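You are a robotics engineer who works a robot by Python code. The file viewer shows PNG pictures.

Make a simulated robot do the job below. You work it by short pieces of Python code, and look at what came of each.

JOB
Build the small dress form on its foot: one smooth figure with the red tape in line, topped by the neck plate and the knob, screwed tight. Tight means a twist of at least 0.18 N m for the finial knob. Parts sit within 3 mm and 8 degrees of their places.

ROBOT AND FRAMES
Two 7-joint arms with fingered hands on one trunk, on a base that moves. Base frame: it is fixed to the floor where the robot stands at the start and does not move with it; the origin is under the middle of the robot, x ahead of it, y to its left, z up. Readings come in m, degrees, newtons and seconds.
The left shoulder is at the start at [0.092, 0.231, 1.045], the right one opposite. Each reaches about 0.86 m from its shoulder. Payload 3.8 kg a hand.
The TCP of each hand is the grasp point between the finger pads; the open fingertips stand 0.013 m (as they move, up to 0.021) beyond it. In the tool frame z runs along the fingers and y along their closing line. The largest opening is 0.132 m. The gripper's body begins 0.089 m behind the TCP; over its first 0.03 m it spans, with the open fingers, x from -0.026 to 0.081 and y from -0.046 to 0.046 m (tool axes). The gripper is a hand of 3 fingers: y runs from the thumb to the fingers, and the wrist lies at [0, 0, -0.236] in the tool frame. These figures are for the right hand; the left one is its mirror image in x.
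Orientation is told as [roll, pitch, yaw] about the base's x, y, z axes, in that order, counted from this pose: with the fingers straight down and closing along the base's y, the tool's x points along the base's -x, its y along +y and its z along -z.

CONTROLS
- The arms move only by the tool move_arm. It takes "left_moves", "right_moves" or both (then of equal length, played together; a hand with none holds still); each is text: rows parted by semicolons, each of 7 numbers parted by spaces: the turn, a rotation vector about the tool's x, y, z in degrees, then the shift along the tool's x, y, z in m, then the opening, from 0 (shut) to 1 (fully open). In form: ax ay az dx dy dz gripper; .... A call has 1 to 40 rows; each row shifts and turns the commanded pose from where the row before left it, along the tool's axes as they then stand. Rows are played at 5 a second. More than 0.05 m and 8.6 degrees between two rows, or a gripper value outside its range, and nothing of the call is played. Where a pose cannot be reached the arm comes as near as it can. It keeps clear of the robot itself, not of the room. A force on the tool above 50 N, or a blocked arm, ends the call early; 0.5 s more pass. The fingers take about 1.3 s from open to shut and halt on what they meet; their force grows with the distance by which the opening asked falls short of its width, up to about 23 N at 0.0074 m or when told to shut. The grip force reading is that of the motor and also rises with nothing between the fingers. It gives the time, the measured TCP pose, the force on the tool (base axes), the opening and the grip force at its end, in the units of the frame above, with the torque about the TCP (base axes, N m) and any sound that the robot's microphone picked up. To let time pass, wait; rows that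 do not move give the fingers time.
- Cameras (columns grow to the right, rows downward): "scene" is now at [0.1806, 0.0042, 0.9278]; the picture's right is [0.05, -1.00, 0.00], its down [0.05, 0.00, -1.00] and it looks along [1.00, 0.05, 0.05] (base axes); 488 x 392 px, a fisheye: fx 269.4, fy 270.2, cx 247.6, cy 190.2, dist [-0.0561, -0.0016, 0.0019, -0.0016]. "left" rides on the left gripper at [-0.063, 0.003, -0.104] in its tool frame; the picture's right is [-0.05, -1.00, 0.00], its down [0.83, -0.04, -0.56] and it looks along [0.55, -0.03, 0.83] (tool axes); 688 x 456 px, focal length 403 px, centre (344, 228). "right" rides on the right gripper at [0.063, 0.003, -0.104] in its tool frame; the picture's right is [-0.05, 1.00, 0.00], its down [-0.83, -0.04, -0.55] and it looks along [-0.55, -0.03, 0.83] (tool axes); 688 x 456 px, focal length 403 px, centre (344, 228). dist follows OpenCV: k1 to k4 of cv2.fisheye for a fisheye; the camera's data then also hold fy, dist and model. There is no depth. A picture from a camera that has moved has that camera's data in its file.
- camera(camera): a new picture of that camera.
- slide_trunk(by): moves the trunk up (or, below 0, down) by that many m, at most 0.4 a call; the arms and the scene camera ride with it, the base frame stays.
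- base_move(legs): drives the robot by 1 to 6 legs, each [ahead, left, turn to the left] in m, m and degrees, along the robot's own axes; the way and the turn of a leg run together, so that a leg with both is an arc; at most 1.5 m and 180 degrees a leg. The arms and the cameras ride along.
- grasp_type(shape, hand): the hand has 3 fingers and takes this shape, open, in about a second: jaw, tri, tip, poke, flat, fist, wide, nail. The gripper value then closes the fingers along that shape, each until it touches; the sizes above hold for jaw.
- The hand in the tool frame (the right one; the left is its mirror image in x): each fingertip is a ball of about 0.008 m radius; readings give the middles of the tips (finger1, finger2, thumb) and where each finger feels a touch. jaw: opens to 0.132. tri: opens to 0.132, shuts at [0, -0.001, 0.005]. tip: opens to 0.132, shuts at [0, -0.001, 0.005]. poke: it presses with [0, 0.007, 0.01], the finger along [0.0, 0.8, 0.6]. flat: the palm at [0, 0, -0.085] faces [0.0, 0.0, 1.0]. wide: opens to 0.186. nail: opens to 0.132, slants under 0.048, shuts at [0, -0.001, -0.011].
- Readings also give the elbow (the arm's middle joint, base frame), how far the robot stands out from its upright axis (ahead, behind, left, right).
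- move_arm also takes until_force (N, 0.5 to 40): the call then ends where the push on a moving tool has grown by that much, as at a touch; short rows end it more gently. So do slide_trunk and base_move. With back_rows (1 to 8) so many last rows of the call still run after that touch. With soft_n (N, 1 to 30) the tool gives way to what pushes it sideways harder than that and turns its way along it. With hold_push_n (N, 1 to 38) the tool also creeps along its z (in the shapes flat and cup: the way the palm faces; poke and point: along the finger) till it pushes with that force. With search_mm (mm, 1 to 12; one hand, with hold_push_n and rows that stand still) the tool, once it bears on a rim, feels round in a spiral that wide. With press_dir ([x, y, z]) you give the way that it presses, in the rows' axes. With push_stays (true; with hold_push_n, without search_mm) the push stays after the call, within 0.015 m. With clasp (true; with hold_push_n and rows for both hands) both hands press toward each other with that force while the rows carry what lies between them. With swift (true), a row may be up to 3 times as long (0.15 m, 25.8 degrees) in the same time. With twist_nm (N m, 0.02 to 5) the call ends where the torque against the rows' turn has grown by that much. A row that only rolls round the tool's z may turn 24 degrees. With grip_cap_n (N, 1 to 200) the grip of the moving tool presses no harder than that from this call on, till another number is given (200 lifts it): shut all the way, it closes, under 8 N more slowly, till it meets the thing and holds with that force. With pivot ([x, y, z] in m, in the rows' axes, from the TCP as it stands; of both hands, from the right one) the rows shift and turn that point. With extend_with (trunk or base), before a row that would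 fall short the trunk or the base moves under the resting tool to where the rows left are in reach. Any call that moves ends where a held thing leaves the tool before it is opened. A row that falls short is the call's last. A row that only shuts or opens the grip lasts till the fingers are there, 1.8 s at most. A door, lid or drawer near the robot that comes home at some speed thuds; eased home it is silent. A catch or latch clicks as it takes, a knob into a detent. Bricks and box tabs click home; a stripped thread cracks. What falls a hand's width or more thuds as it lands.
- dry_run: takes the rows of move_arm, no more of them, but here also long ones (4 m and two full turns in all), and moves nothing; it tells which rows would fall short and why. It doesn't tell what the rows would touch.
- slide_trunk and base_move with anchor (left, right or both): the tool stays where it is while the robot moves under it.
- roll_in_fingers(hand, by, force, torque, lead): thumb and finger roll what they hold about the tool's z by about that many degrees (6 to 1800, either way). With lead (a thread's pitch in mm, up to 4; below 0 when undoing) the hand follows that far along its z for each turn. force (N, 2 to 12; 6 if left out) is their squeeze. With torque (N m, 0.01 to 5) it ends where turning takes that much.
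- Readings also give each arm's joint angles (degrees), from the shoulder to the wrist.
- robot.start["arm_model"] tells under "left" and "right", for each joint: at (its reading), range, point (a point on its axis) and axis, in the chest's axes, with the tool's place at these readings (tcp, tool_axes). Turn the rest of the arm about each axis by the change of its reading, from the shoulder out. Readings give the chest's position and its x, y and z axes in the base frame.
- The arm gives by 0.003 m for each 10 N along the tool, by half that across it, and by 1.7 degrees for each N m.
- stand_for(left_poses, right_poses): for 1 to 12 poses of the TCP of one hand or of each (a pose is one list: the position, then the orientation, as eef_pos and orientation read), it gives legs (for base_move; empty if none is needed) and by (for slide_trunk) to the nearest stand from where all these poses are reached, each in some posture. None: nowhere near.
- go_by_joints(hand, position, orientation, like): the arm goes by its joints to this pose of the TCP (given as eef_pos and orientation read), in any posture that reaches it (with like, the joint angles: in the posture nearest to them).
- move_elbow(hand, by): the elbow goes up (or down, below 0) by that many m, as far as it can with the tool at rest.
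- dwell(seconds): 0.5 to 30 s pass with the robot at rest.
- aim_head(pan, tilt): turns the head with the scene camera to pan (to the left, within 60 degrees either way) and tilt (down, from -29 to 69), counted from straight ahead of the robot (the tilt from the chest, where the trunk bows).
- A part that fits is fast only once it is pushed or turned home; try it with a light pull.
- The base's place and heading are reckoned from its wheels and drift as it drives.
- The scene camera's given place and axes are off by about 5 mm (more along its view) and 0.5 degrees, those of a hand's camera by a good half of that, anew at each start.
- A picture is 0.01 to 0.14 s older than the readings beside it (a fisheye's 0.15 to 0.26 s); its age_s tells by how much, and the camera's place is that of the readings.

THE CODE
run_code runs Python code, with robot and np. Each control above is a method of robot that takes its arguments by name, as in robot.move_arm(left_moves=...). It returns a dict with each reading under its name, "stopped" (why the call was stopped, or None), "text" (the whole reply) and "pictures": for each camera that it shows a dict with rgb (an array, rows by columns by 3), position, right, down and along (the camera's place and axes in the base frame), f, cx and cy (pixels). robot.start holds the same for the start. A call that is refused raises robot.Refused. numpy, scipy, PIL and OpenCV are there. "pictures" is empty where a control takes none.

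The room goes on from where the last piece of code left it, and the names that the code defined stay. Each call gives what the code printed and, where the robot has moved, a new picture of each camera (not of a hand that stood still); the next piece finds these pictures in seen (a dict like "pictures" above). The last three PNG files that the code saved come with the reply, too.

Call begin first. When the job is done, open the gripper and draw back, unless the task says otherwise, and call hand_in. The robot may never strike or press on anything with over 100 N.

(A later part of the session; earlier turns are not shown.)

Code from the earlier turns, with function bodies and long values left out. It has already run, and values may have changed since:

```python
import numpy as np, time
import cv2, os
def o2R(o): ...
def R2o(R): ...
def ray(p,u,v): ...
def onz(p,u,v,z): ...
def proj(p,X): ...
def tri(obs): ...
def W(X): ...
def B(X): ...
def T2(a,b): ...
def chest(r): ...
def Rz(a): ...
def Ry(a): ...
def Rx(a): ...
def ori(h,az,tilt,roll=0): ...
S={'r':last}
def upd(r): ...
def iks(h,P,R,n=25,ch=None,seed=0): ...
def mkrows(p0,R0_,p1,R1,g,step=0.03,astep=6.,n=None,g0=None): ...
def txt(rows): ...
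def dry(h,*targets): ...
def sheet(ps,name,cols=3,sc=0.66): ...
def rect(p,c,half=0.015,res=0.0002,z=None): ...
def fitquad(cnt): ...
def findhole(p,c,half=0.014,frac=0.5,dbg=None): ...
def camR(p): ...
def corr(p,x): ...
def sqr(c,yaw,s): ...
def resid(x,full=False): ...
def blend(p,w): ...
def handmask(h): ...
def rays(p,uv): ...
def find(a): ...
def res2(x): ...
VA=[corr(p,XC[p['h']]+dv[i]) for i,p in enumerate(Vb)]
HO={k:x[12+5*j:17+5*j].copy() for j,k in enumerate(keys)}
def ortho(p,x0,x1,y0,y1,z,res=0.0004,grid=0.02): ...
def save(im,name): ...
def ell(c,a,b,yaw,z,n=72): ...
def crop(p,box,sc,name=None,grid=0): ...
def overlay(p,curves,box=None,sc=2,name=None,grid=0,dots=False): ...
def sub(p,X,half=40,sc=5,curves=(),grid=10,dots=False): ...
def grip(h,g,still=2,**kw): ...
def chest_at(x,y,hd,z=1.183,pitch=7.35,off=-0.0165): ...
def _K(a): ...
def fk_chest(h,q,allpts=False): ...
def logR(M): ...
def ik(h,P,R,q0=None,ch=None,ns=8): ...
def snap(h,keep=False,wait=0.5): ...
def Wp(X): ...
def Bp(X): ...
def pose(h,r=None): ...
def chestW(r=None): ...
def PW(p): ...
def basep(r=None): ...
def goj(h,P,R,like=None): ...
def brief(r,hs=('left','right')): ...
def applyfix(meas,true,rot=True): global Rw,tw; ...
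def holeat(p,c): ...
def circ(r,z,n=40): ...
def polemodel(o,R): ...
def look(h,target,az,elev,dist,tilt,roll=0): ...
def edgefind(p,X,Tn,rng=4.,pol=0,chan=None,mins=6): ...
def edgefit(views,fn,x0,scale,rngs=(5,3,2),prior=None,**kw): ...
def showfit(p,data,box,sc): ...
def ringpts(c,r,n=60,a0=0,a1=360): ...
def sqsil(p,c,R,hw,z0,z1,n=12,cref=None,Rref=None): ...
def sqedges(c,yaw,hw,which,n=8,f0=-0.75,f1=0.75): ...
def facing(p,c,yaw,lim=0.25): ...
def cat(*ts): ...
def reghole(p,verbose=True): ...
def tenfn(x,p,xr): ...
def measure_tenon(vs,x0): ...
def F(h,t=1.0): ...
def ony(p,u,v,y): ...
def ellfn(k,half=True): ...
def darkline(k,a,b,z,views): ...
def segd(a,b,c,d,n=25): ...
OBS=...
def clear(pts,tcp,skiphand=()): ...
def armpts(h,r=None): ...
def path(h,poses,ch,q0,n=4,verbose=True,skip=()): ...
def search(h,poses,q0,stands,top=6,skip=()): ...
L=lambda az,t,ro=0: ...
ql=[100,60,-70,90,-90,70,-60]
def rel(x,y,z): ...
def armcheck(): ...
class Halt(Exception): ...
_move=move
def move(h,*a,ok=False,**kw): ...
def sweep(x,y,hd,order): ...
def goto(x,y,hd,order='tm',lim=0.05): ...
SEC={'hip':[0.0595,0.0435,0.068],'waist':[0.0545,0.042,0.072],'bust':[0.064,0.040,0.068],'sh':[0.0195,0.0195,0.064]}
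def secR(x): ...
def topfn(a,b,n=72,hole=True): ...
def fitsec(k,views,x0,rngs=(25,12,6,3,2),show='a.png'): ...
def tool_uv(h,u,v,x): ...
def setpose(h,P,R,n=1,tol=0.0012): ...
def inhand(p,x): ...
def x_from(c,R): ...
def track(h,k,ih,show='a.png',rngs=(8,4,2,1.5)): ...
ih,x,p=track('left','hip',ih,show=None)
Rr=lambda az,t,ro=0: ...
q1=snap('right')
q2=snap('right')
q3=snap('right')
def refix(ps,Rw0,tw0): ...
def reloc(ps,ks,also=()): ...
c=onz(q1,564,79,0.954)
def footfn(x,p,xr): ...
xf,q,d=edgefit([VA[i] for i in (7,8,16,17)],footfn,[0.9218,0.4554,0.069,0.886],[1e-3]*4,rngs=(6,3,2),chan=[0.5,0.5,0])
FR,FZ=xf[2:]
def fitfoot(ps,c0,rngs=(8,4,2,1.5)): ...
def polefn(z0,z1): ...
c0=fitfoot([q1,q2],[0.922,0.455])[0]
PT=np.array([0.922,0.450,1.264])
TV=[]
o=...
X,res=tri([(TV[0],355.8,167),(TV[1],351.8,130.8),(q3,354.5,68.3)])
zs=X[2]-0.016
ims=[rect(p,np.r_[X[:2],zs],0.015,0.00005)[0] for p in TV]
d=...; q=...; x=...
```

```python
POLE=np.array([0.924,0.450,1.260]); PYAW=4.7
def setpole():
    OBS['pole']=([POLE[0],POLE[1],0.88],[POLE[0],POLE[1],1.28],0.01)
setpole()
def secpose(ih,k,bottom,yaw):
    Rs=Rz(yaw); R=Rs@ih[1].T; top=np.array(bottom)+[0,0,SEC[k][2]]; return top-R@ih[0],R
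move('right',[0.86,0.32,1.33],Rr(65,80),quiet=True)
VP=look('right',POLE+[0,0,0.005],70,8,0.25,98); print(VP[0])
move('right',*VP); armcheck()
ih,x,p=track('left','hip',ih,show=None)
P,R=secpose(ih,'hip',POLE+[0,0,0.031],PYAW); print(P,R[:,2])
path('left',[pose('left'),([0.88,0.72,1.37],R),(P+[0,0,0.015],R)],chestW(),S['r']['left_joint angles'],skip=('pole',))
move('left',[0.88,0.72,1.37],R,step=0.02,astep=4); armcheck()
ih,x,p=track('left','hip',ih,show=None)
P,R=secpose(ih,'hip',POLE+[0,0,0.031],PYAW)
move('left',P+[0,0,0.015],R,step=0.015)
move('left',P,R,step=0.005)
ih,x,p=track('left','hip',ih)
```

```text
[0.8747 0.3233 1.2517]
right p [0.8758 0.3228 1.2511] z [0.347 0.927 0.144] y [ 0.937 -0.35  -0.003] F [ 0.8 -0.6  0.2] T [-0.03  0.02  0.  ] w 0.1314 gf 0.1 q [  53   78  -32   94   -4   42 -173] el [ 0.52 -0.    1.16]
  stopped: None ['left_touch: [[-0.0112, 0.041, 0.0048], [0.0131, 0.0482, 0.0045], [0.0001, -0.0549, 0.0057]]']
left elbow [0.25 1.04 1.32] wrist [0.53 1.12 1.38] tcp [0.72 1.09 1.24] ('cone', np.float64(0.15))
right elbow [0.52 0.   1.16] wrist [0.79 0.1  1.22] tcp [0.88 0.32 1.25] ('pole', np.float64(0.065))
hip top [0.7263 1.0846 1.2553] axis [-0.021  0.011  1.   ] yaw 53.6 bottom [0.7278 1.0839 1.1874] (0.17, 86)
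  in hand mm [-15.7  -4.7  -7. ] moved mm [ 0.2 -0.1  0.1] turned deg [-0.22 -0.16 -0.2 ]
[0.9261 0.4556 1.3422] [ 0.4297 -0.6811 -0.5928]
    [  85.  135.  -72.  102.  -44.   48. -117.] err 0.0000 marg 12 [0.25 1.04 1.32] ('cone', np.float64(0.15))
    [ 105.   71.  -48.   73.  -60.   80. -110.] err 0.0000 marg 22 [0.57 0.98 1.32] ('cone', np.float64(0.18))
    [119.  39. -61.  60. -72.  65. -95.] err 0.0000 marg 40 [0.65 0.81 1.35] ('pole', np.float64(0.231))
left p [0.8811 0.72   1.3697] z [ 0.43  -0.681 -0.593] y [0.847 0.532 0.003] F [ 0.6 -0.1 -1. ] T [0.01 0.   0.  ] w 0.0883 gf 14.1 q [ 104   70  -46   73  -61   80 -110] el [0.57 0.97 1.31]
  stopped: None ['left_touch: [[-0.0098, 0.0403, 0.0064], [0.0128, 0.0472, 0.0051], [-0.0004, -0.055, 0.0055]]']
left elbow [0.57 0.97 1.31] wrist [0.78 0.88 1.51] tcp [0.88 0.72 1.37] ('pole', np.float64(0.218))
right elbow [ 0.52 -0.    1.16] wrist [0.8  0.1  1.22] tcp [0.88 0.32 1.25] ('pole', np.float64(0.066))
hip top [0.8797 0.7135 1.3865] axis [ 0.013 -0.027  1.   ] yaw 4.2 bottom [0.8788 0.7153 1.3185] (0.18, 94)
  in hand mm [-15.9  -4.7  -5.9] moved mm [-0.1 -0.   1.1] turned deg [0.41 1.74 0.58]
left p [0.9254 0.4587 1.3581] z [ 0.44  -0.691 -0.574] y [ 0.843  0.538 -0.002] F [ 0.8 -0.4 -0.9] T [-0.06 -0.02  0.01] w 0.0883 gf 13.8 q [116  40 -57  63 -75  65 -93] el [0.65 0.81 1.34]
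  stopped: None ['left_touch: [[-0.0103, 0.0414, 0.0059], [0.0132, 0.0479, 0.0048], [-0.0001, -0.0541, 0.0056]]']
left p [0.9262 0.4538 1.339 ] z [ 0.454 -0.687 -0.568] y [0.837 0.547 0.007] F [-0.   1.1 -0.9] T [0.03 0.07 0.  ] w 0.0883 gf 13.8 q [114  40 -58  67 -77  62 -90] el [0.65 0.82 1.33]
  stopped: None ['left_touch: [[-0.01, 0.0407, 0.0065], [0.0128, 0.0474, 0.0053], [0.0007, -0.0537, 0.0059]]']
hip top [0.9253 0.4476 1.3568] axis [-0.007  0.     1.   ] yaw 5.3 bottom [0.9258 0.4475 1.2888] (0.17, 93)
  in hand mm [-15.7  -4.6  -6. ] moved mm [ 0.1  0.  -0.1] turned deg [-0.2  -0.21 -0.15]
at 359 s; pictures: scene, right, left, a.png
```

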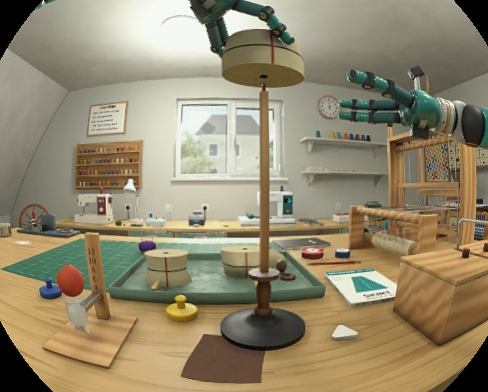

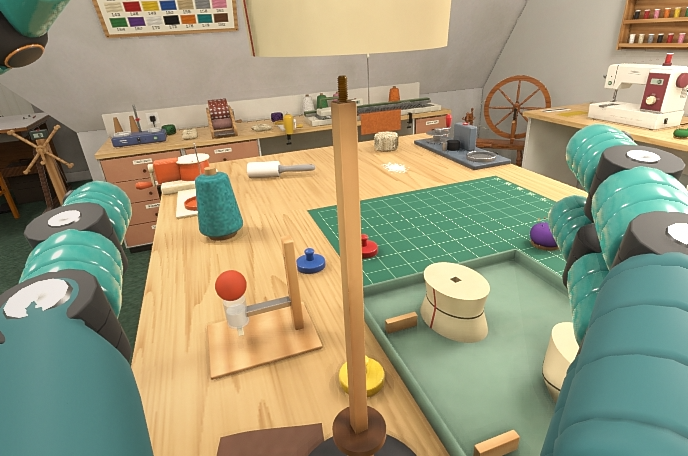

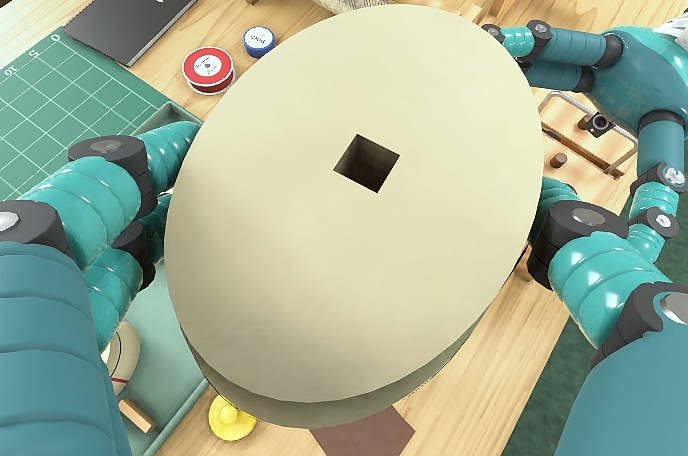

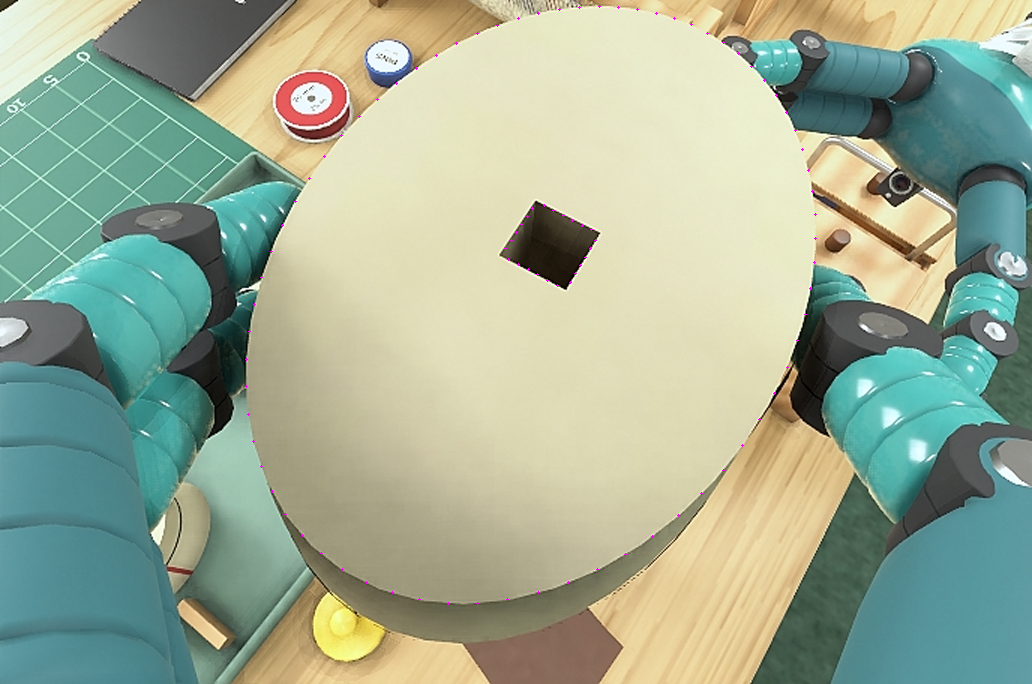

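```python
PROF={'hip':lambda h:(np.interp(h,[0,0.0315,0.068],[0.066,0.068,0.0598]),np.interp(h,[0,0.0315,0.068],[0.048,0.0498,0.0432])),
      'waist':lambda h:(0.0598-0.42*h,0.0432-0.26*h),'bust':lambda h:(0.054+0.25*h,0.0411+0.1*h),'sh':lambda h:(0.0642+0.1*h,0.0398-0.15*h)}
def ellsil(p,c,yaw,a,b):
    R=Rz(yaw)[:2,:2]; Sx=np.array([b,a]); u=(R.T@(p['position'][:2]-c[:2]))/Sx; d=np.linalg.norm(u); th=np.arctan2(u[1],u[0]); da=np.arccos(1/d)
    return [np.r_[c[:2]+R@(Sx*np.array([np.cos(th+s*da),np.sin(th+s*da)])),c[2]] for s in (-1,1)]
def lateral(p,k,bot,yaw,hs=(0.004,0.014),zp=(1.225,1.255),rng=7):
    "offset of section axis from the pole along the picture's right, in m"
    v=POLE-p['position']; v[2]=0; v/=np.linalg.norm(v); rt=np.array([v[1],-v[0],0])
    def f1(x,p,xr):
        P=[];T=[]
        for h in np.linspace(*hs,8):
            a,b=PROF[k](h); e=ellsil(p,np.array(bot)+rt*x[0]+[0,0,h],yaw,a+x[1],b+x[1]); P+=e; T+=[[0,0,1],[0,0,-1]]
        return np.array(P),np.array(T,float)
    x1,q1_,d1=edgefit([p],f1,[0,0],[1e-3]*2,rngs=(rng,3,2),mins=3)
    f2=lambda x,p,xr: sqsil(p,POLE*[1,1,0]+rt*x[0],Rz(PYAW),x[1],*zp,14,POLE,Rz(PYAW))
    x2,q2_,d2=edgefit([p],f2,[0,0.0057],[1e-3]*2,rngs=(rng*0.6,2.5,1.5),mins=3)
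    off=(np.array(bot)-POLE)@rt+x1[0]-x2[0]
    print(p['h'],'right dir',rt[:2].round(2),'offset mm %.2f'%(off*1e3),'sec',(x1*1e3).round(2),q1_,'pole',(x2*1e3).round(2),q2_)
    u,v_=proj(p,np.array(bot))[0].astype(int); w=120 if p['h']!='scene' else 60; v0=max(v_-w//3,0)
    im=showfit(p,tuple(np.concatenate([a,b]) for a,b in zip(d1[0],d2[0])),(u-w,v0,u+w,v0+w),480//w)
    return rt,off,im
def offsets(k,bot,yaw,viewer='right',**kw):
    a=lateral(snap(viewer),k,bot,yaw,**kw); b=lateral(snap('scene',wait=0),k,bot,yaw,rng=5,**kw)
    save(np.vstack([a[2],b[2]]),'b.png')
    o=np.linalg.solve(np.array([a[0][:2],b[0][:2]]),[a[1],b[1]]); print('section - pole mm',(o*1e3).round(2)); return o
bot=x[:3]-secR(x)[:,2]*0.068
o=offsets('hip',bot,x[5])
```

```text
right right dir [ 0.94 -0.33] offset mm 1.83 sec [-0.73  0.14] (0.07, 16) pole [-0.03  5.68] (0.2, 28)
scene right dir [-0.16 -0.99] offset mm -1.05 sec [-1.82 -2.66] (0.03, 13) pole [1.37 5.7 ] (0.07, 28)
section - pole mm [2.18 0.7 ]
at 360 s; pictures: scene, b.png
```

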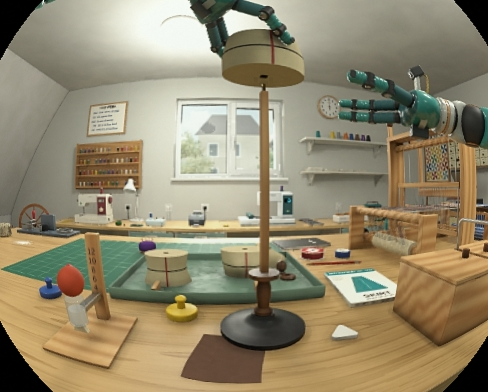

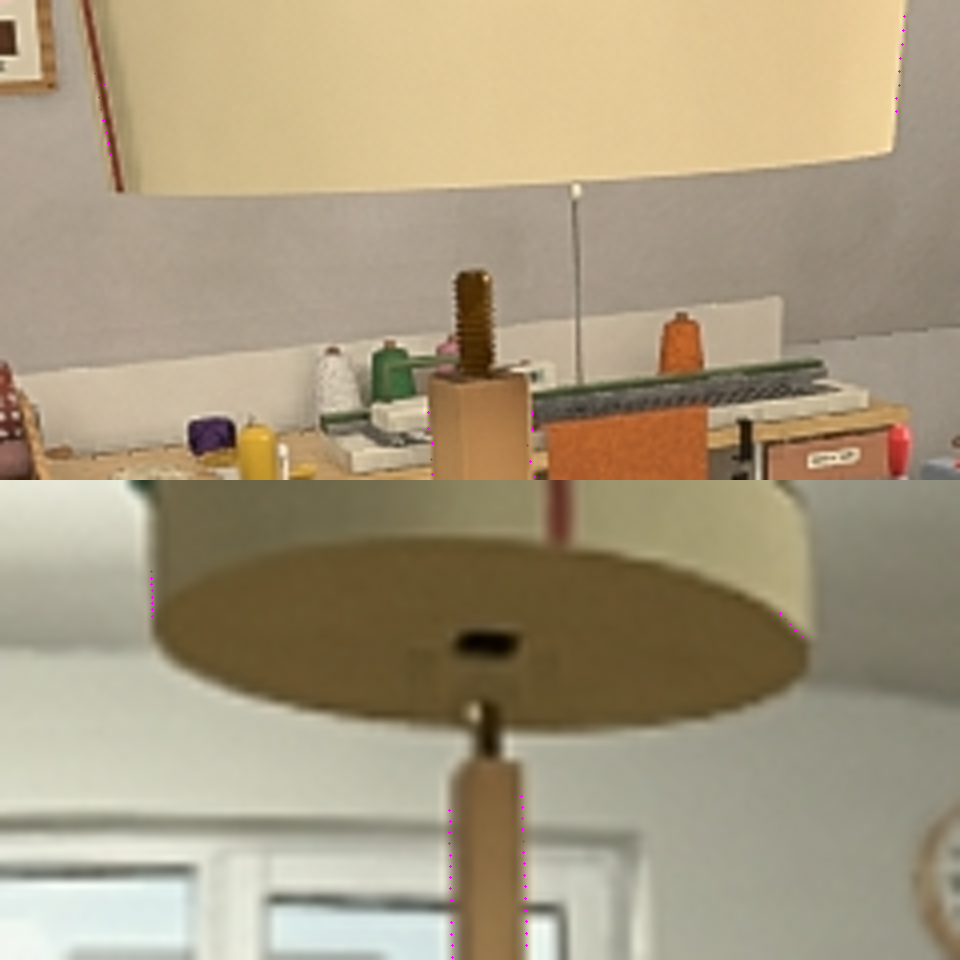

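```python
def scenehole(p,bot,zp=(1.225,1.255),show=True):
    v=POLE-p['position']; v[2]=0; v/=np.linalg.norm(v); rt=np.array([v[1],-v[0],0])
    f2=lambda x,p,xr: sqsil(p,POLE*[1,1,0]+rt*x[0],Rz(PYAW),x[1],*zp,14,POLE,Rz(PYAW))
    x2,q2_,d2=edgefit([p],f2,[0,0.0057],[1e-3]*2,rngs=(3,2,1.5),mins=3)
    u,v_=proj(p,np.array(bot)+rt*x2[0])[0]; ui,vi=int(round(u)),int(round(v_))
    g=p['rgb'].astype(float).mean(2)[vi-5:vi+4,ui-9:ui+10]; bg=np.median(g); w=np.clip(bg-g-0.25*(bg-g.min()),0,None)
    yy,xx=np.mgrid[vi-5:vi+4,ui-9:ui+10]; uc,vc=(w*xx).sum()/w.sum(),(w*yy).sum()/w.sum()
    d=ray(p,uc,vc); X=p['position']+d*((POLE-p['position'])@v)/(d@v)
    off=(X-POLE)@rt-x2[0]; print('scene hole',(round(uc,2),round(vc,2)),'z',X[2].round(4),'pole shift',(x2*1e3).round(2),'offset mm %.2f'%(off*1e3))
    im=crop(p,(ui-60,vi-20,ui+60,vi+40),8); cv2.circle(im,(int((uc-ui+60.5)*8),int((vc-vi+20.5)*8)),2,(255,0,255),-1)
    return rt,off,im
def offsets(k,bot,yaw,viewer='right',**kw):
    a=lateral(snap(viewer),k,bot,yaw,**kw); b=scenehole(snap('scene',wait=0),bot)
    save(np.vstack([a[2],b[2]]),'b.png')
    o=np.linalg.solve(np.array([a[0][:2],b[0][:2]]),[a[1],b[1]]); print('section - pole mm',(o*1e3).round(2)); return o
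o=offsets('hip',bot,x[5])
```

```text
right right dir [ 0.94 -0.33] offset mm 1.82 sec [-0.72  0.14] (0.08, 16) pole [-0.02  5.68] (0.19, 28)
scene hole (np.float64(263.43), np.float64(75.97)) z 1.2895 pole shift [1.35 5.71] offset mm 0.83
section - pole mm [ 1.55 -1.1 ]
at 360 s; pictures: scene, b.png
```

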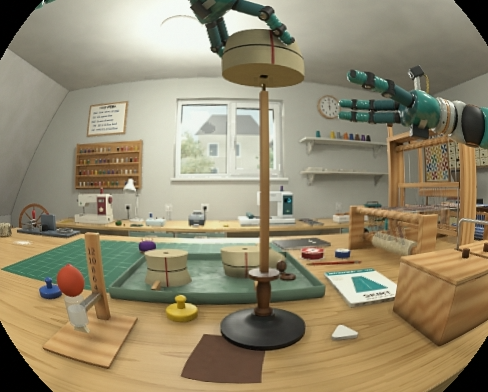

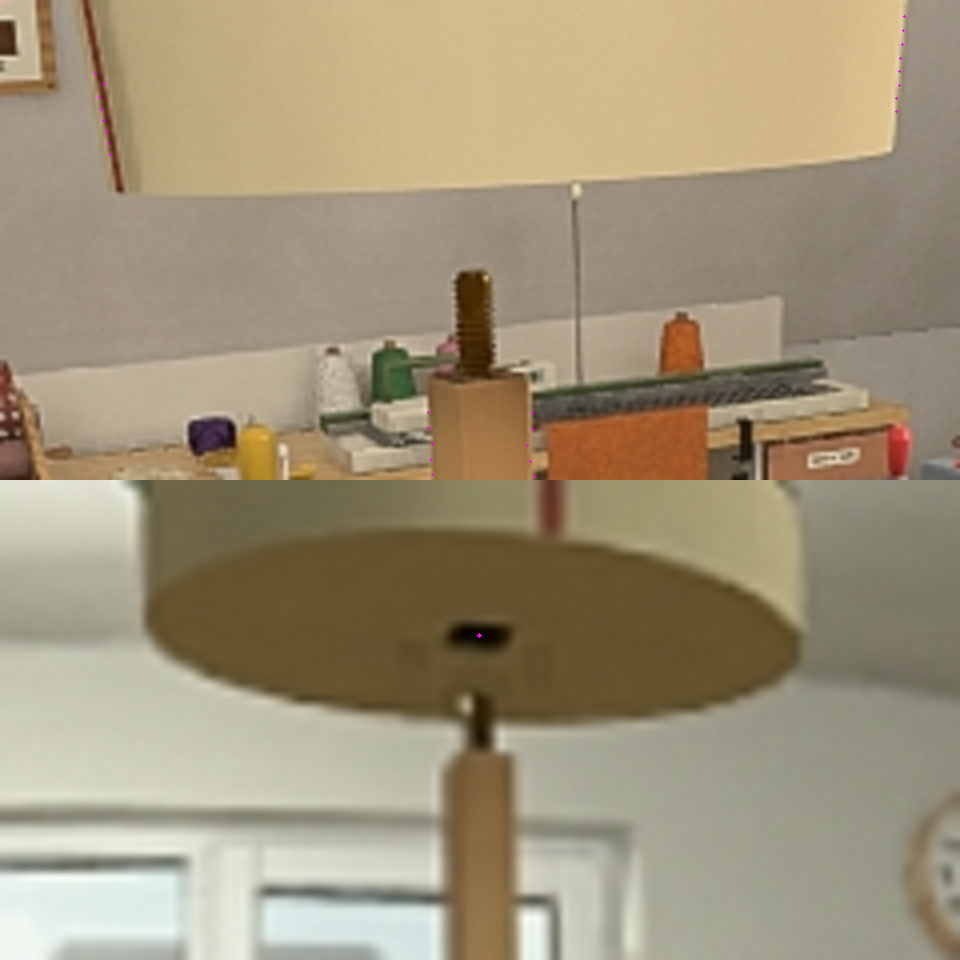

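```python
move('left',d=[-0.0016,0.0013,-0.004],n=2,quiet=True)
r=move('left',d=[0,0,-0.0205],step=0.003,until_force=2)
ih,x,p=track('left','hip',ih,show=None); bot=x[:3]-secR(x)[:,2]*0.068
a=lateral(snap('right',wait=0),'hip',bot,x[5]); ps=snap('scene',wait=0)
save(np.vstack([a[2],crop(ps,(203,70,323,130),8)]),'b.png')
```

```text
left p [0.925  0.4555 1.3159] z [ 0.454 -0.687 -0.568] y [0.837 0.547 0.007] F [-0.2  0.3 -1.7] T [-0.    0.01 -0.01] w 0.0877 gf 14.2 q [112  42 -59  72 -79  60 -88] el [0.66 0.83 1.32]
  stopped: None ['left_touch: [[-0.0101, 0.0411, 0.0062], [0.0131, 0.0479, 0.0044], [0.0005, -0.0535, 0.0057]]']
hip top [0.9238 0.4498 1.3322] axis [-0.008  0.002  1.   ] yaw 5.3 bottom [0.9244 0.4496 1.2642] (0.18, 94)
  in hand mm [-15.7  -4.7  -6. ] moved mm [ 0. -0. -0.] turned deg [-0.03 -0.08  0.04]
right right dir [ 0.94 -0.33] offset mm 0.38 sec [-0.01  0.14] (0.13, 16) pole [0.07 5.68] (0.16, 24)
at 363 s; pictures: scene, left, b.png
```

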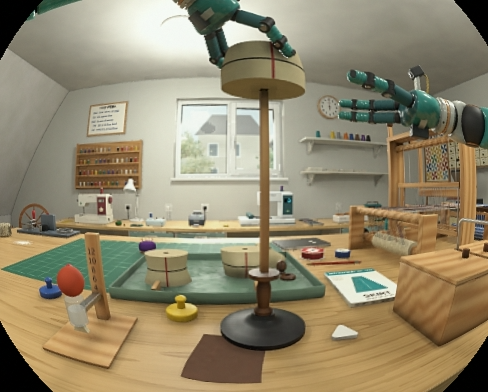

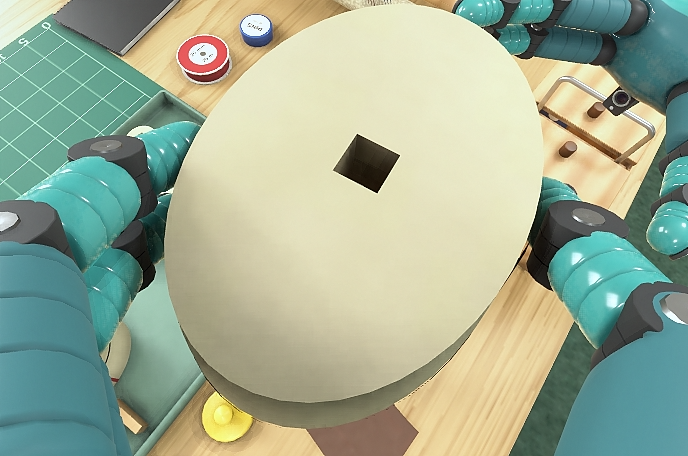

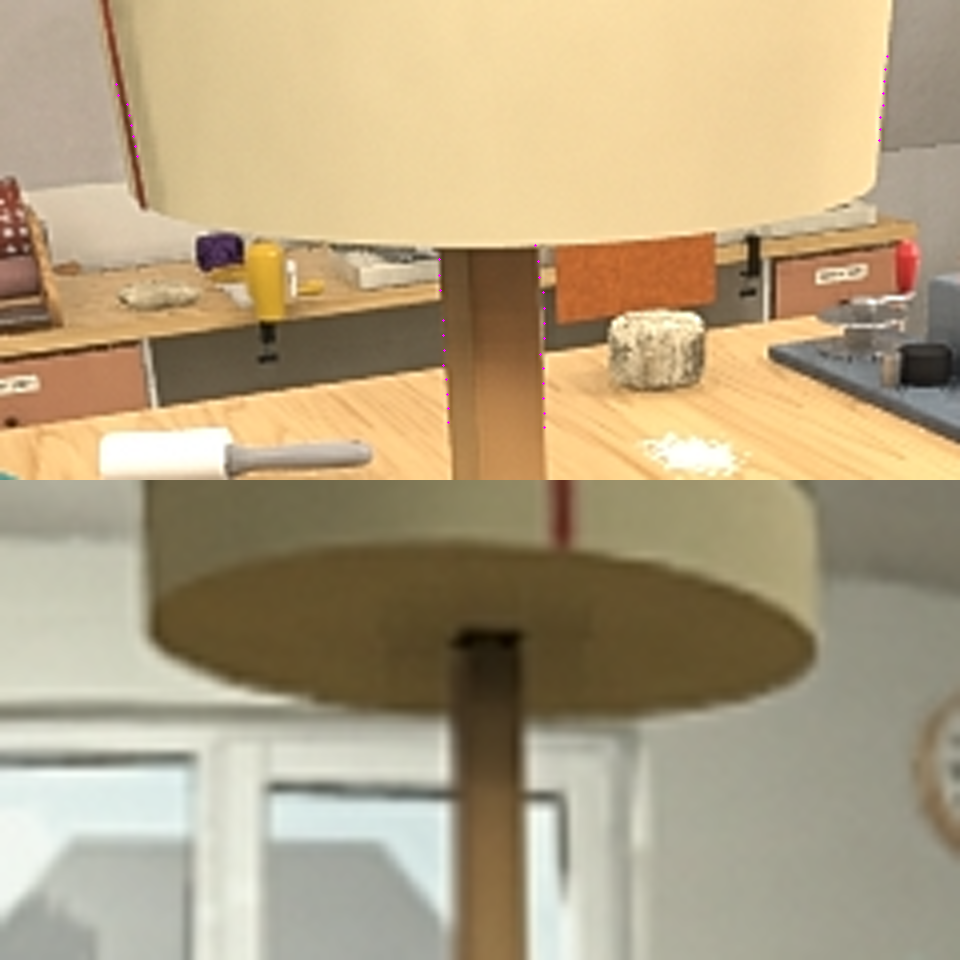

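```python
r=move('left',d=[0,0,-0.016],step=0.001,until_force=2.5)
print(F('left',1.5))
ih,x,p=track('left','hip',ih,show=None)
```

```text
left p [0.9255 0.4552 1.3012] z [ 0.453 -0.689 -0.566] y [0.838 0.546 0.006] F [ 0.4 -0.5 -0.5] T [-0.01 -0.05 -0.02] w 0.0875 gf 14.6 q [110  43 -60  74 -79  57 -88] el [0.66 0.84 1.31]
  stopped: None ['left_touch: [[-0.0098, 0.0407, 0.0058], [0.0126, 0.0477, 0.0049], [0.0004, -0.0541, 0.0062]]']
[ 0.3079  0.0403 -1.08  ]
hip top [0.9234 0.4486 1.3176] axis [-0.012  0.009  1.   ] yaw 5.5 bottom [0.9241 0.448  1.2496] (0.16, 92)
  in hand mm [-15.5  -4.6  -6. ] moved mm [ 0.2  0.  -0.1] turned deg [-0.15 -0.49 -0.14]
at 369 s; pictures: scene, left
```

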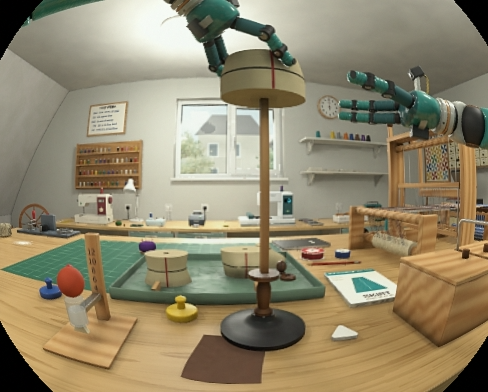

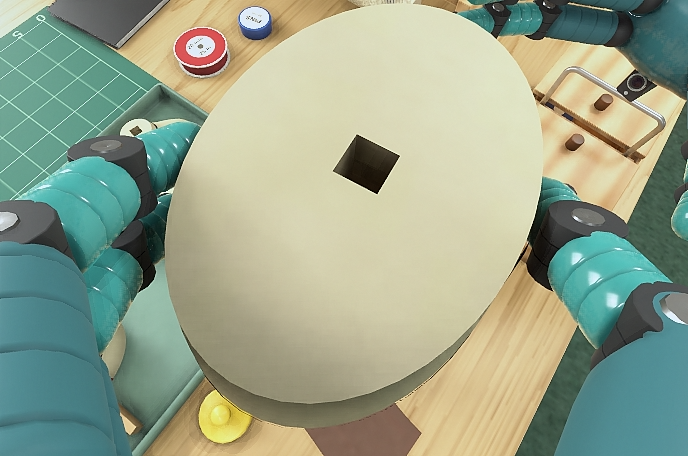

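```python
def slide(h,dz,stage=0.05,uf=4,slope=(-0.004,0.0025)):
    z0=pose(h)[0][2]; corr_=np.zeros(2)
    while True:
        left=dz-(z0-pose(h)[0][2])
        if left<0.0015: return None
        s=min(stage,left)
        r=_move(h,d=[slope[0]*s+corr_[0],slope[1]*s+corr_[1],-s],step=0.004,until_force=uf,quiet=True)
        f=F(h,0.8); print('z %.4f'%pose(h)[0][2],'F',f.round(2),'T',W(S['r'][h+'_ft_torque']).round(2),'elbow',Wp(S['r'][h+'_elbow']).round(2),[l for l in r['text'].split('\n') if 'heard' in l])
        if r['stopped']: return r
        corr_=np.clip(np.where(abs(f[:2])>0.5,f[:2]*0.0003,0),-0.001,0.001)
r=slide('left',0.10)
```

```text
z 1.2505 F [ 0.09 -0.29  0.  ] T [ 0.03 -0.01 -0.01] elbow [0.66 0.85 1.29] []
z 1.2026 F [ 0.77 -1.44 -0.05] T [ 0.02  0.03 -0.03] elbow [0.66 0.86 1.26] []
z 1.2012 F [ 1.   -1.05 -0.01] T [-0.02  0.04  0.01] elbow [0.66 0.86 1.26] []
at 378 s; pictures: scene, left
```

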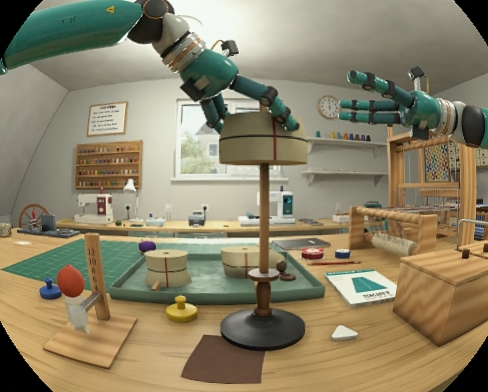

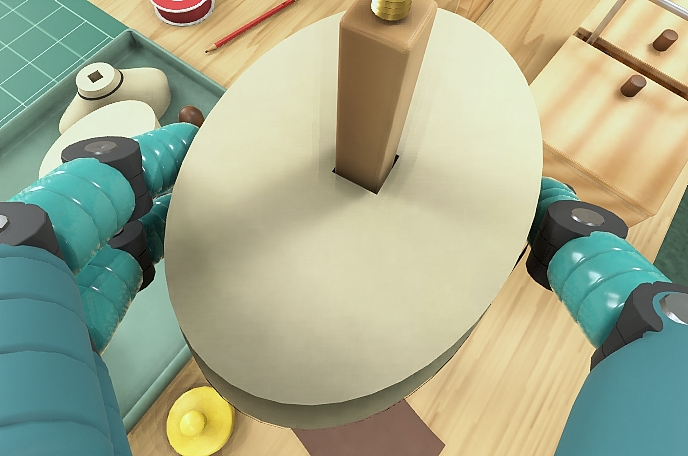

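```python
move('left',d=[0.0004,-0.0005,0],n=1,quiet=True)
r=slide('left',0.155,stage=0.04,slope=(0,0))
ih,x,p=track('left','hip',ih,show=None); armcheck()
```

```text
z 1.1584 F [-0.01 -0.2  -0.48] T [ 0.04  0.01 -0.01] elbow [0.66 0.87 1.24] []
left p [0.9236 0.4549 1.1189] z [ 0.448 -0.691 -0.568] y [0.84  0.542 0.003] F [-0.8  1.6  0.5] T [0.   0.02 0.01] w 0.086 gf 13.8 q [ 95  45 -69  90 -95  40 -79] el [0.67 0.87 1.23]
  stopped: stopped in row 11 (left hand): the force on the tool changed by as much as was asked; the commanded pose now lies on the row's line, as far along as the tool got ['left_touch: [[-0.0093, 0.0418, 0.0038], [0.0125, 0.0469, 0.0047], [-0.0001, -0.0536, 0.0057]]', "stopped in row 11 (left hand): the force on the tool changed by as much as was asked; the commanded pose now lies on the row's line, as far along as the tool got"]
z 1.1190 F [-0.66  0.46 -0.24] T [ 0.03  0.04 -0.06] elbow [0.67 0.87 1.23] []
hip top [0.9234 0.449  1.1356] axis [-0.01 -0.    1.  ] yaw 5.8 bottom [0.9241 0.449  1.0676] (0.12, 76)
  in hand mm [-15.3  -4.6  -6.2] moved mm [ 0.2  0.  -0.1] turned deg [-0.55  0.46 -0.03]
left elbow [0.66 0.87 1.23] wrist [0.82 0.62 1.25] tcp [0.93 0.46 1.12] ('pole', np.float64(-0.064))
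right elbow [ 0.52 -0.    1.16] wrist [0.8  0.1  1.22] tcp [0.88 0.32 1.25] ('pole', np.float64(0.065))
at 387 s; pictures: scene, left
```

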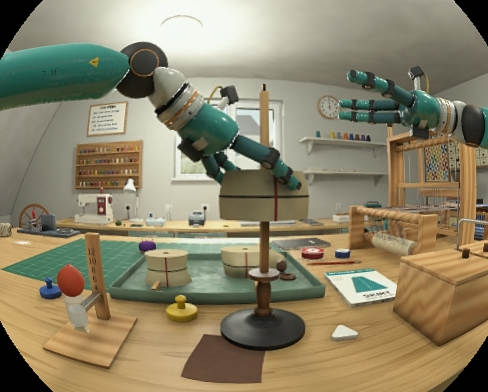

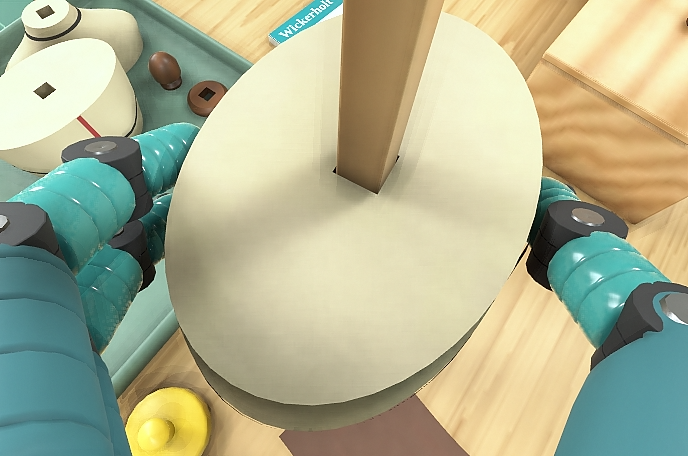

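```python
r=slide('left',0.074,stage=0.04,slope=(0,0),uf=5)
if r is None:
    r=move('left',d=[0,0,-0.018],step=0.0015,until_force=5); print(F('left'))
ih,x,p=track('left','hip',ih,show=None); armcheck()
```

```text
z 1.0786 F [-0.96  0.51 -0.57] T [-0.01  0.04 -0.02] elbow [0.66 0.87 1.2 ] []
z 1.0449 F [-2.1   0.16 -0.68] T [ 0.01  0.04 -0.05] elbow [0.67 0.87 1.19] []
left p [0.9247 0.4553 1.0346] z [ 0.45  -0.691 -0.566] y [0.839 0.544 0.003] F [-1.6 -0.   0.9] T [-0.02  0.   -0.01] w 0.0858 gf 14.0 q [  87   42  -72   90 -104   33  -77] el [0.67 0.87 1.18]
  stopped: stopped in row 12 (left hand): the force on the tool changed by as much as was asked; the commanded pose now lies on the row's line, as far along as the tool got ['left_touch: [[-0.0096, 0.0408, 0.0046], [0.0127, 0.0474, 0.0048], [0.0004, -0.0545, 0.0063]]', "stopped in row 12 (left hand): the force on the tool changed by as much as was asked; the commanded pose now lies on the row's line, as far along as the tool got"]
[-1.9986  0.7555  0.74  ]
hip top [0.9233 0.4491 1.0501] axis [-0.007  0.001  1.   ] yaw 6.0 bottom [0.9238 0.4491 0.9821] (0.11, 74)
  in hand mm [-15.3  -5.   -6. ] moved mm [ 0.1 -0.4  0.1] turned deg [-0.09  0.25 -0.23]
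left elbow [0.66 0.87 1.18] wrist [0.82 0.62 1.17] tcp [0.93 0.46 1.03] ('pole', np.float64(-0.063))
right elbow [ 0.52 -0.    1.16] wrist [0.8  0.1  1.22] tcp [0.88 0.32 1.25] ('pole', np.float64(0.065))
at 398 s; pictures: scene, left
```

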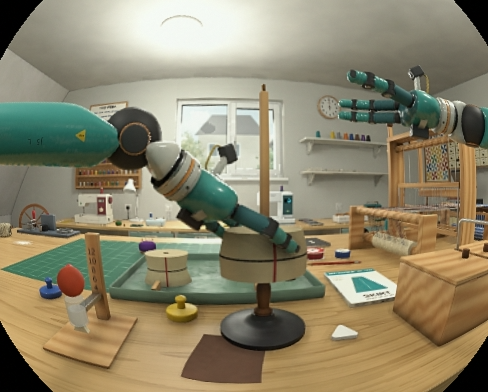

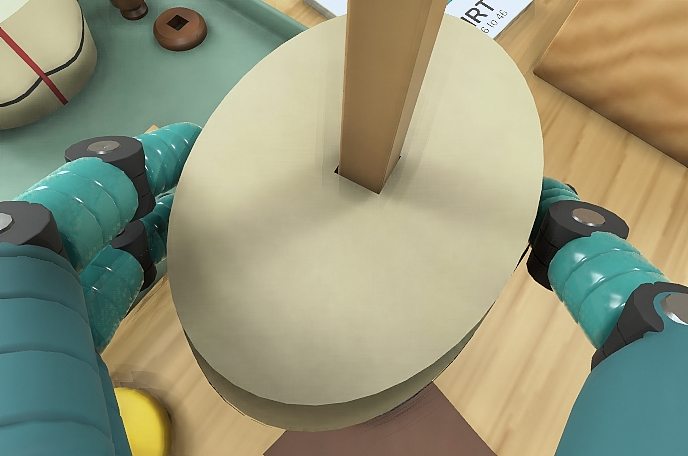

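```python
move('left',d=[-0.0005,0.0002,-0.002],n=2,still=3)
ih,x,p=track('left','hip',ih,show=None)
for g in (0.72,0.8,1.0): r=grip('left',g,still=2)
brief(r,['left'])
p=snap('left'); x=fitsec('hip',[p],x,rngs=(6,3,2),show=None)
Rz_=pose('left')[1][:,2]
bk=-np.r_[Rz_[:2]/np.linalg.norm(Rz_[:2]),0]
move('left',d=bk*0.03+[0,0,0.05],step=0.01)
move('left',d=bk*0.12+[0,0,0.09],step=0.02); armcheck()
```

```text
left p [0.9245 0.4552 1.0344] z [ 0.45  -0.691 -0.565] y [0.839 0.544 0.004] F [-2.   1.4  3.2] T [-0.01 -0.   -0.01] w 0.0858 gf 13.5 q [  87   42  -72   90 -104   33  -76] el [0.66 0.87 1.18]
  stopped: None ['left_mean force: [-0.42, 2.29, 3.25]', 'left_touch: [[-0.0097, 0.0415, 0.0053], [0.0127, 0.0478, 0.005], [0.0001, -0.0539, 0.0058]]', 'right_mean force: [0.28, -0.11, -0.16]']
hip top [0.9227 0.449  1.0505] axis [-0.009 -0.     1.   ] yaw 6.1 bottom [0.9233 0.449  0.9825] (0.12, 73)
  in hand mm [-15.4  -4.9  -6.1] moved mm [-0.1  0.1 -0.1] turned deg [-0.04  0.06  0.01]
left p [0.9255 0.4547 1.0312] z [ 0.45  -0.692 -0.565] y [0.839 0.544 0.003] F [-0.2  0.3 -0.5] T [ 0.01 -0.01 -0.03] w 0.1321 gf 0.1 q [  87   42  -72   90 -104   33  -76] el [0.66 0.88 1.18]
  stopped: None ['left_mean force: [-0.54, -0.16, 0.2]', 'right_mean force: [0.12, -0.19, -0.01]']
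hip top [0.9228 0.4497 1.0499] axis [-0.009  0.002  1.   ] yaw 6.4 bottom [0.9234 0.4495 0.9819] (0.12, 75)
left p [0.9094 0.481  1.0804] z [ 0.45  -0.692 -0.565] y [0.839 0.544 0.003] F [-0.1  0.5  0. ] T [ 0.03  0.01 -0.01] w 0.1321 gf 0.0 q [  89   49  -69   97 -100   37  -76] el [0.65 0.9  1.2 ]
left p [0.8437 0.5796 1.1723] z [ 0.45  -0.692 -0.565] y [0.839 0.544 0.003] F [ 0.3 -0.3 -0.2] T [ 0.02  0.01 -0.03] w 0.1321 gf 0.1 q [ 91  71 -61 113 -84  43 -81] el [0.58 0.99 1.26]
left elbow [0.58 0.99 1.26] wrist [0.74 0.74 1.31] tcp [0.84 0.58 1.17] ('pole', np.float64(0.082))
right elbow [ 0.52 -0.    1.16] wrist [0.79 0.1  1.22] tcp [0.88 0.32 1.25] ('pole', np.float64(0.067))
at 407 s; pictures: scene, left
```

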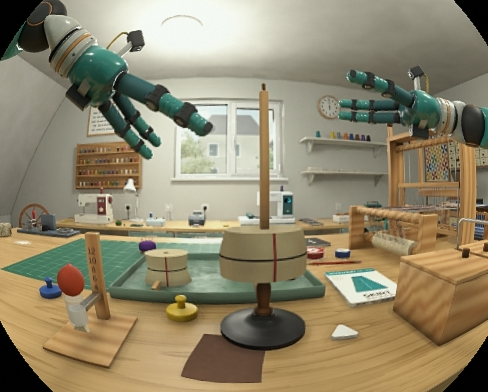

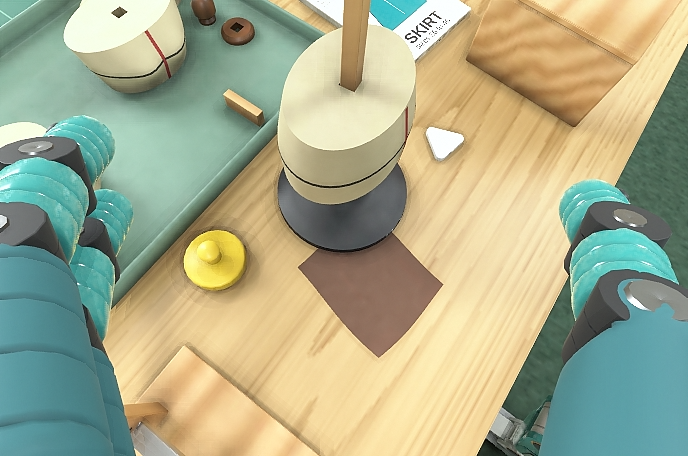

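```python
OBS['form']=([0.923,0.45,0.9],[0.923,0.45,1.0],0.07)
wc=HO['waist'][:3]; bc=HO['bust'][:3]
pw=[([1.08,0.70,1.15],L(-60,50)),([wc[0],wc[1],0.93],L(-60,55)),([wc[0],wc[1],1.1],L(-60,55)),([1.0,0.62,1.34],L(-64,55)),([0.924,0.45,1.34],L(-64,55)),([0.924,0.45,1.09],L(-64,55))]
pb=[([1.1,0.62,1.15],L(-60,50)),([bc[0],bc[1],0.935],L(-62,55)),([bc[0],bc[1],1.1],L(-62,55)),([1.05,0.58,1.34],L(-55,55)),([0.924,0.45,1.34],L(-55,55)),([0.924,0.45,1.17],L(-55,55))]
stands=[(x,y,hd) for x in (0.40,0.44) for y in (0.46,0.52,0.58,0.64) for hd in (-25,-35,-45,-55)]
o=search('left',pw,ql,stands,skip=('pole','form')); print(); o=search('left',pb,ql,stands,skip=('pole','form'))
```

```text
marg 29 elbowz 1.12 clear 0.064 (0.4, 0.64, -25)
marg 22 elbowz 1.13 clear 0.077 (0.4, 0.58, -25)
marg 20 elbowz 1.17 clear 0.081 (0.4, 0.64, -35)
marg 22 elbowz 1.14 clear 0.048 (0.44, 0.64, -25)
marg 17 elbowz 1.14 clear 0.068 (0.4, 0.52, -25)
marg 15 elbowz 1.15 clear 0.077 (0.44, 0.58, -25)

marg 12 elbowz 1.14 clear 0.027 (0.4, 0.64, -45)
marg 14 elbowz 1.13 clear 0.025 (0.44, 0.64, -35)
marg 14 elbowz 1.12 clear 0.024 (0.4, 0.46, -25)
marg 7 elbowz 1.14 clear 0.028 (0.44, 0.58, -35)
marg 6 elbowz 1.16 clear 0.058 (0.44, 0.64, -45)
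marg 6 elbowz 1.15 clear 0.022 (0.4, 0.46, -35)
at 407 s; pictures: none, as the robot has not moved
```

```python
move('right',[0.83,0.27,1.30],Rr(60,75),quiet=True)
move('right',[0.78,0.24,1.28],Rr(35,55))
move('left',[0.80,0.80,1.22],L(-40,50),quiet=True)
move('left',rel(0.45,0.42,1.22),L(-15,45)); armcheck()
goto(0.40,0.64,-28,'tm'); armcheck()
upd(robot.aim_head(pan=10,tilt=-8))
move('left',[1.08,0.70,1.14],L(-45,45)); armcheck()
p1=snap('left')
move('left',[1.14,0.60,1.14],L(-35,45)); armcheck()
p2=snap('left')
reloc([p1,p2],['waist','bust','sh','plate'])
save(p1['rgb'],'a.png')
```

```text
right p [0.7799 0.2398 1.2776] z [ 0.672  0.467 -0.575] y [ 0.57  -0.821 -0.001] F [-0.2 -0.2  0.8] T [-0.    0.01  0.02] w 0.1314 gf 0.1 q [ 70 113 -31 118 -58  52 -88] el [ 0.38 -0.01  1.31]
left p [0.7837 0.9486 1.2193] z [ 0.685 -0.185 -0.705] y [0.261 0.965 0.   ] F [ 0.8 -0.3 -0.2] T [-0.03 -0.01  0.02] w 0.1321 gf 0.0 q [ 83 118 -56 111 -66  57 -86] el [0.34 1.06 1.31]
left elbow [0.34 1.06 1.31] wrist [0.62 0.99 1.39] tcp [0.78 0.95 1.22] ('cone', np.float64(0.154))
right elbow [ 0.38 -0.02  1.31] wrist [0.62 0.13 1.41] tcp [0.78 0.24 1.28] ('pole', np.float64(0.185))
sweep ('left post', np.float64(0.104))
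base [  0.396   0.64  -27.005] None
left elbow [0.65 1.12 1.31] wrist [0.87 0.93 1.39] tcp [0.99 0.81 1.22] ('post', np.float64(0.132))
right elbow [0.18 0.15 1.31] wrist [0.46 0.17 1.42] tcp [0.66 0.19 1.28] ('handle', np.float64(0.212))
left p [1.0817 0.7006 1.1405] z [ 0.496 -0.501 -0.71 ] y [ 0.707  0.707 -0.005] F [-0.5 -0.1  0.7] T [-0.01 -0.    0.  ] w 0.1321 gf 0.1 q [ 80  91 -57  98 -86  54 -77] el [0.77 1.05 1.26]
left elbow [0.78 1.05 1.26] wrist [0.97 0.82 1.31] tcp [1.08 0.7  1.14] ('post', np.float64(0.107))
right elbow [0.18 0.15 1.31] wrist [0.47 0.17 1.41] tcp [0.66 0.19 1.28] ('handle', np.float64(0.212))
left p [1.1392 0.6007 1.1414] z [ 0.582 -0.408 -0.703] y [0.575 0.818 0.001] F [-0.4  0.6 -0.3] T [-0.    0.01 -0.01] w 0.1321 gf 0.1 q [  90   69  -63   82 -104   61  -60] el [0.84 0.94 1.25]
left elbow [0.84 0.94 1.25] wrist [1.   0.7  1.31] tcp [1.14 0.6  1.14] ('post', np.float64(0.167))
right elbow [0.18 0.15 1.31] wrist [0.46 0.17 1.41] tcp [0.66 0.19 1.28] ('handle', np.float64(0.212))
waist [-0.2  8.1  0. ] yaw 9.7 (9.3) side 12.4
waist [-1.2  7.1  0. ] yaw 8.8 (9.3) side 12.4
bust [0.2 7.2 0. ] yaw -1.9 (-2.2) side 12.3
plate [0.8 6.4 0. ] yaw 1.7 (1.2) side 12.2
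fix: shift mm [ 0.1 -7.2] rot -0.26 rms mm 0.51 n 4
at 423 s; pictures: scene, right, left, a.png
```

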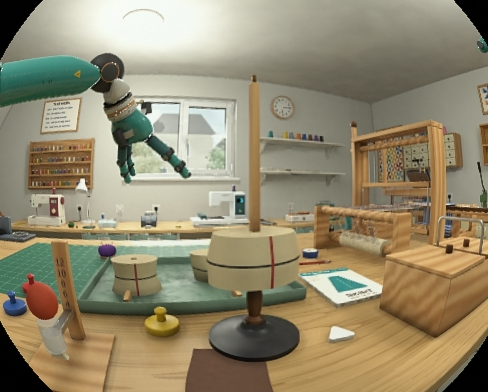

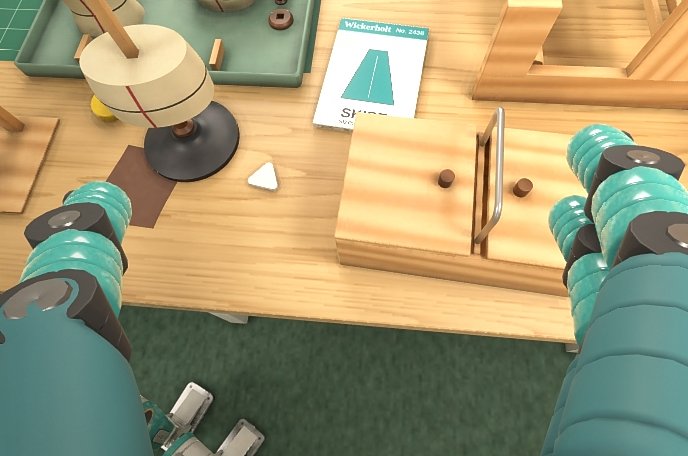

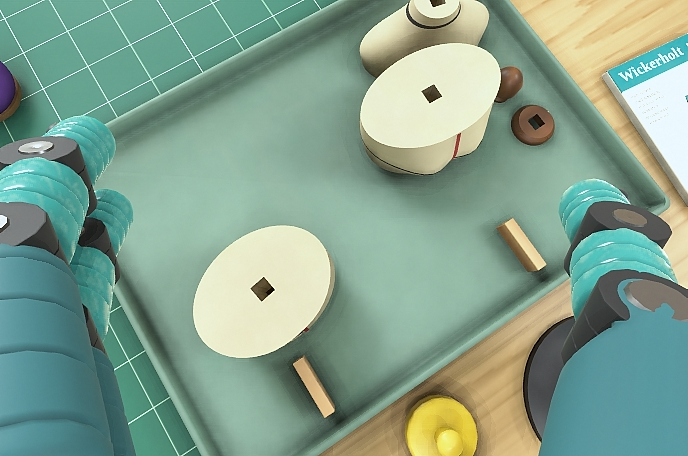

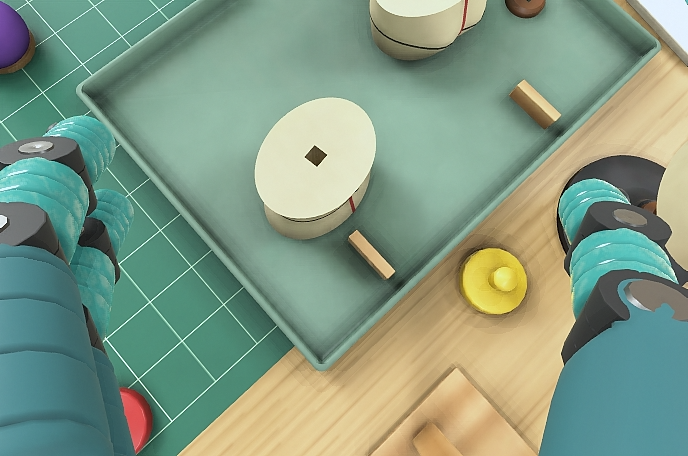

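```python
def pick(h,k,az,tilt,z,gopen,gclose,cap=14,hover=0.075,back=0.003,lat=0.0):
    c=HO[k][:3].copy(); R=ori(h,az,tilt); fwd=Rz(az)@np.array([1,0,0]); lf=Rz(az)@np.array([0,1,0])
    move(h,np.r_[c[:2],z+hover+0.04]-fwd*0.02,R,g=gopen,quiet=True,step=0.02)
    move(h,np.r_[c[:2],z+hover]-fwd*back+lf*lat,R,step=0.015)
    pts,t=armpts(h); print('clear',clear(pts,t))
    p=snap(h); o=holeat(p,c); print('hole',o)
    if o is None or np.linalg.norm(o[0]-c)>0.006: raise Halt('part not where expected')
    r=move(h,d=np.r_[o[0][:2],z]-fwd*back+lf*lat-p['tcp'],step=0.006,until_force=2.5)
    if r['stopped']: raise Halt('touch on the way down')
    pts,t=armpts(h); print('clear',clear(pts,t))
    r=grip(h,gclose,still=3,grip_cap_n=cap); brief(r,[h]); print(r[h+'_fingertips'])
    p=snap(h); x=fitsec(k,[p],np.r_[o[0],0,0,o[1]]); return inhand(p,x)
ih=pick('left','waist',-62,58,0.927,0.85,0.35)
r=move('left',d=[0,0,0.04],step=0.006,still=4)
ih,x,p=track('left','waist',ih)
```

```text
left p [1.152  0.6487 1.0027] z [ 0.393 -0.746 -0.537] y [ 0.884  0.468 -0.004] F [0.  0.  0.1] T [-0.03 -0.01  0.  ] w 0.113 gf 0.1 q [  58   71  -47   74  -66   36 -128] el [0.81 1.   1.14]
clear ('cone', np.float64(0.061))
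hole (array([1.1549, 0.6457, 0.9579]), np.float64(8.66413379665719), np.float64(0.01251247704519102))
left p [1.1532 0.6506 0.9257] z [ 0.398 -0.745 -0.536] y [ 0.882  0.472 -0.002] F [-0.7  0.8 -0.1] T [-0.01  0.03  0.  ] w 0.113 gf 0.0 q [  52   65  -46   69  -63   33 -137] el [0.81 0.99 1.1 ]
clear ('cone', np.float64(0.045))
left p [1.1531 0.6504 0.9258] z [ 0.398 -0.742 -0.539] y [ 0.881  0.474 -0.002] F [-0.3 -0.  -0.2] T [ 0.02 -0.03 -0.01] w 0.0688 gf 14.0 q [  52   65  -46   69  -63   33 -137] el [0.81 0.99 1.1 ]
  stopped: None ['left_mean force: [0.05, 0.08, -0.13]', 'left_touch: [[-0.011, 0.0325, 0.0023], [0.0131, 0.0341, 0.0045], [-0.0008, -0.0416, 0.0036]]', 'right_mean force: [0.13, 0.03, -0.03]']
[[-0.012, 0.0385, 0.005], [0.0119, 0.04, 0.0047], [0.0003, -0.0461, 0.0033]]
waist top [1.151  0.6448 0.9584] axis [0.012 0.002 1.   ] yaw 10.8 bottom [1.1501 0.6447 0.8864] (0.34, 78)
left p [1.1533 0.6504 0.9662] z [ 0.392 -0.747 -0.537] y [ 0.885  0.466 -0.001] F [-0.2 -0.2 -1.5] T [-0.    0.01 -0.03] w 0.0687 gf 13.8 q [  55   68  -46   71  -64   35 -133] el [0.82 0.99 1.13]
  stopped: None ['left_mean force: [0.12, 0.02, -0.43]', 'left_touch: [[-0.0115, 0.0335, 0.0025], [0.013, 0.0343, 0.0059], [-0.0017, -0.0424, 0.0041]]', 'right_mean force: [0.1, 0.01, 0.1]']
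waist top [1.1509 0.6467 0.9978] axis [-0.001  0.031  1.   ] yaw 10.3 bottom [1.1509 0.6444 0.9258] (0.29, 73)
  in hand mm [-27.   -4.1 -15.6] moved mm [ 0.6  0.1 -0.7] turned deg [ 0.13 -1.78 -0.03]
at 435 s; pictures: scene, left, a.png
```

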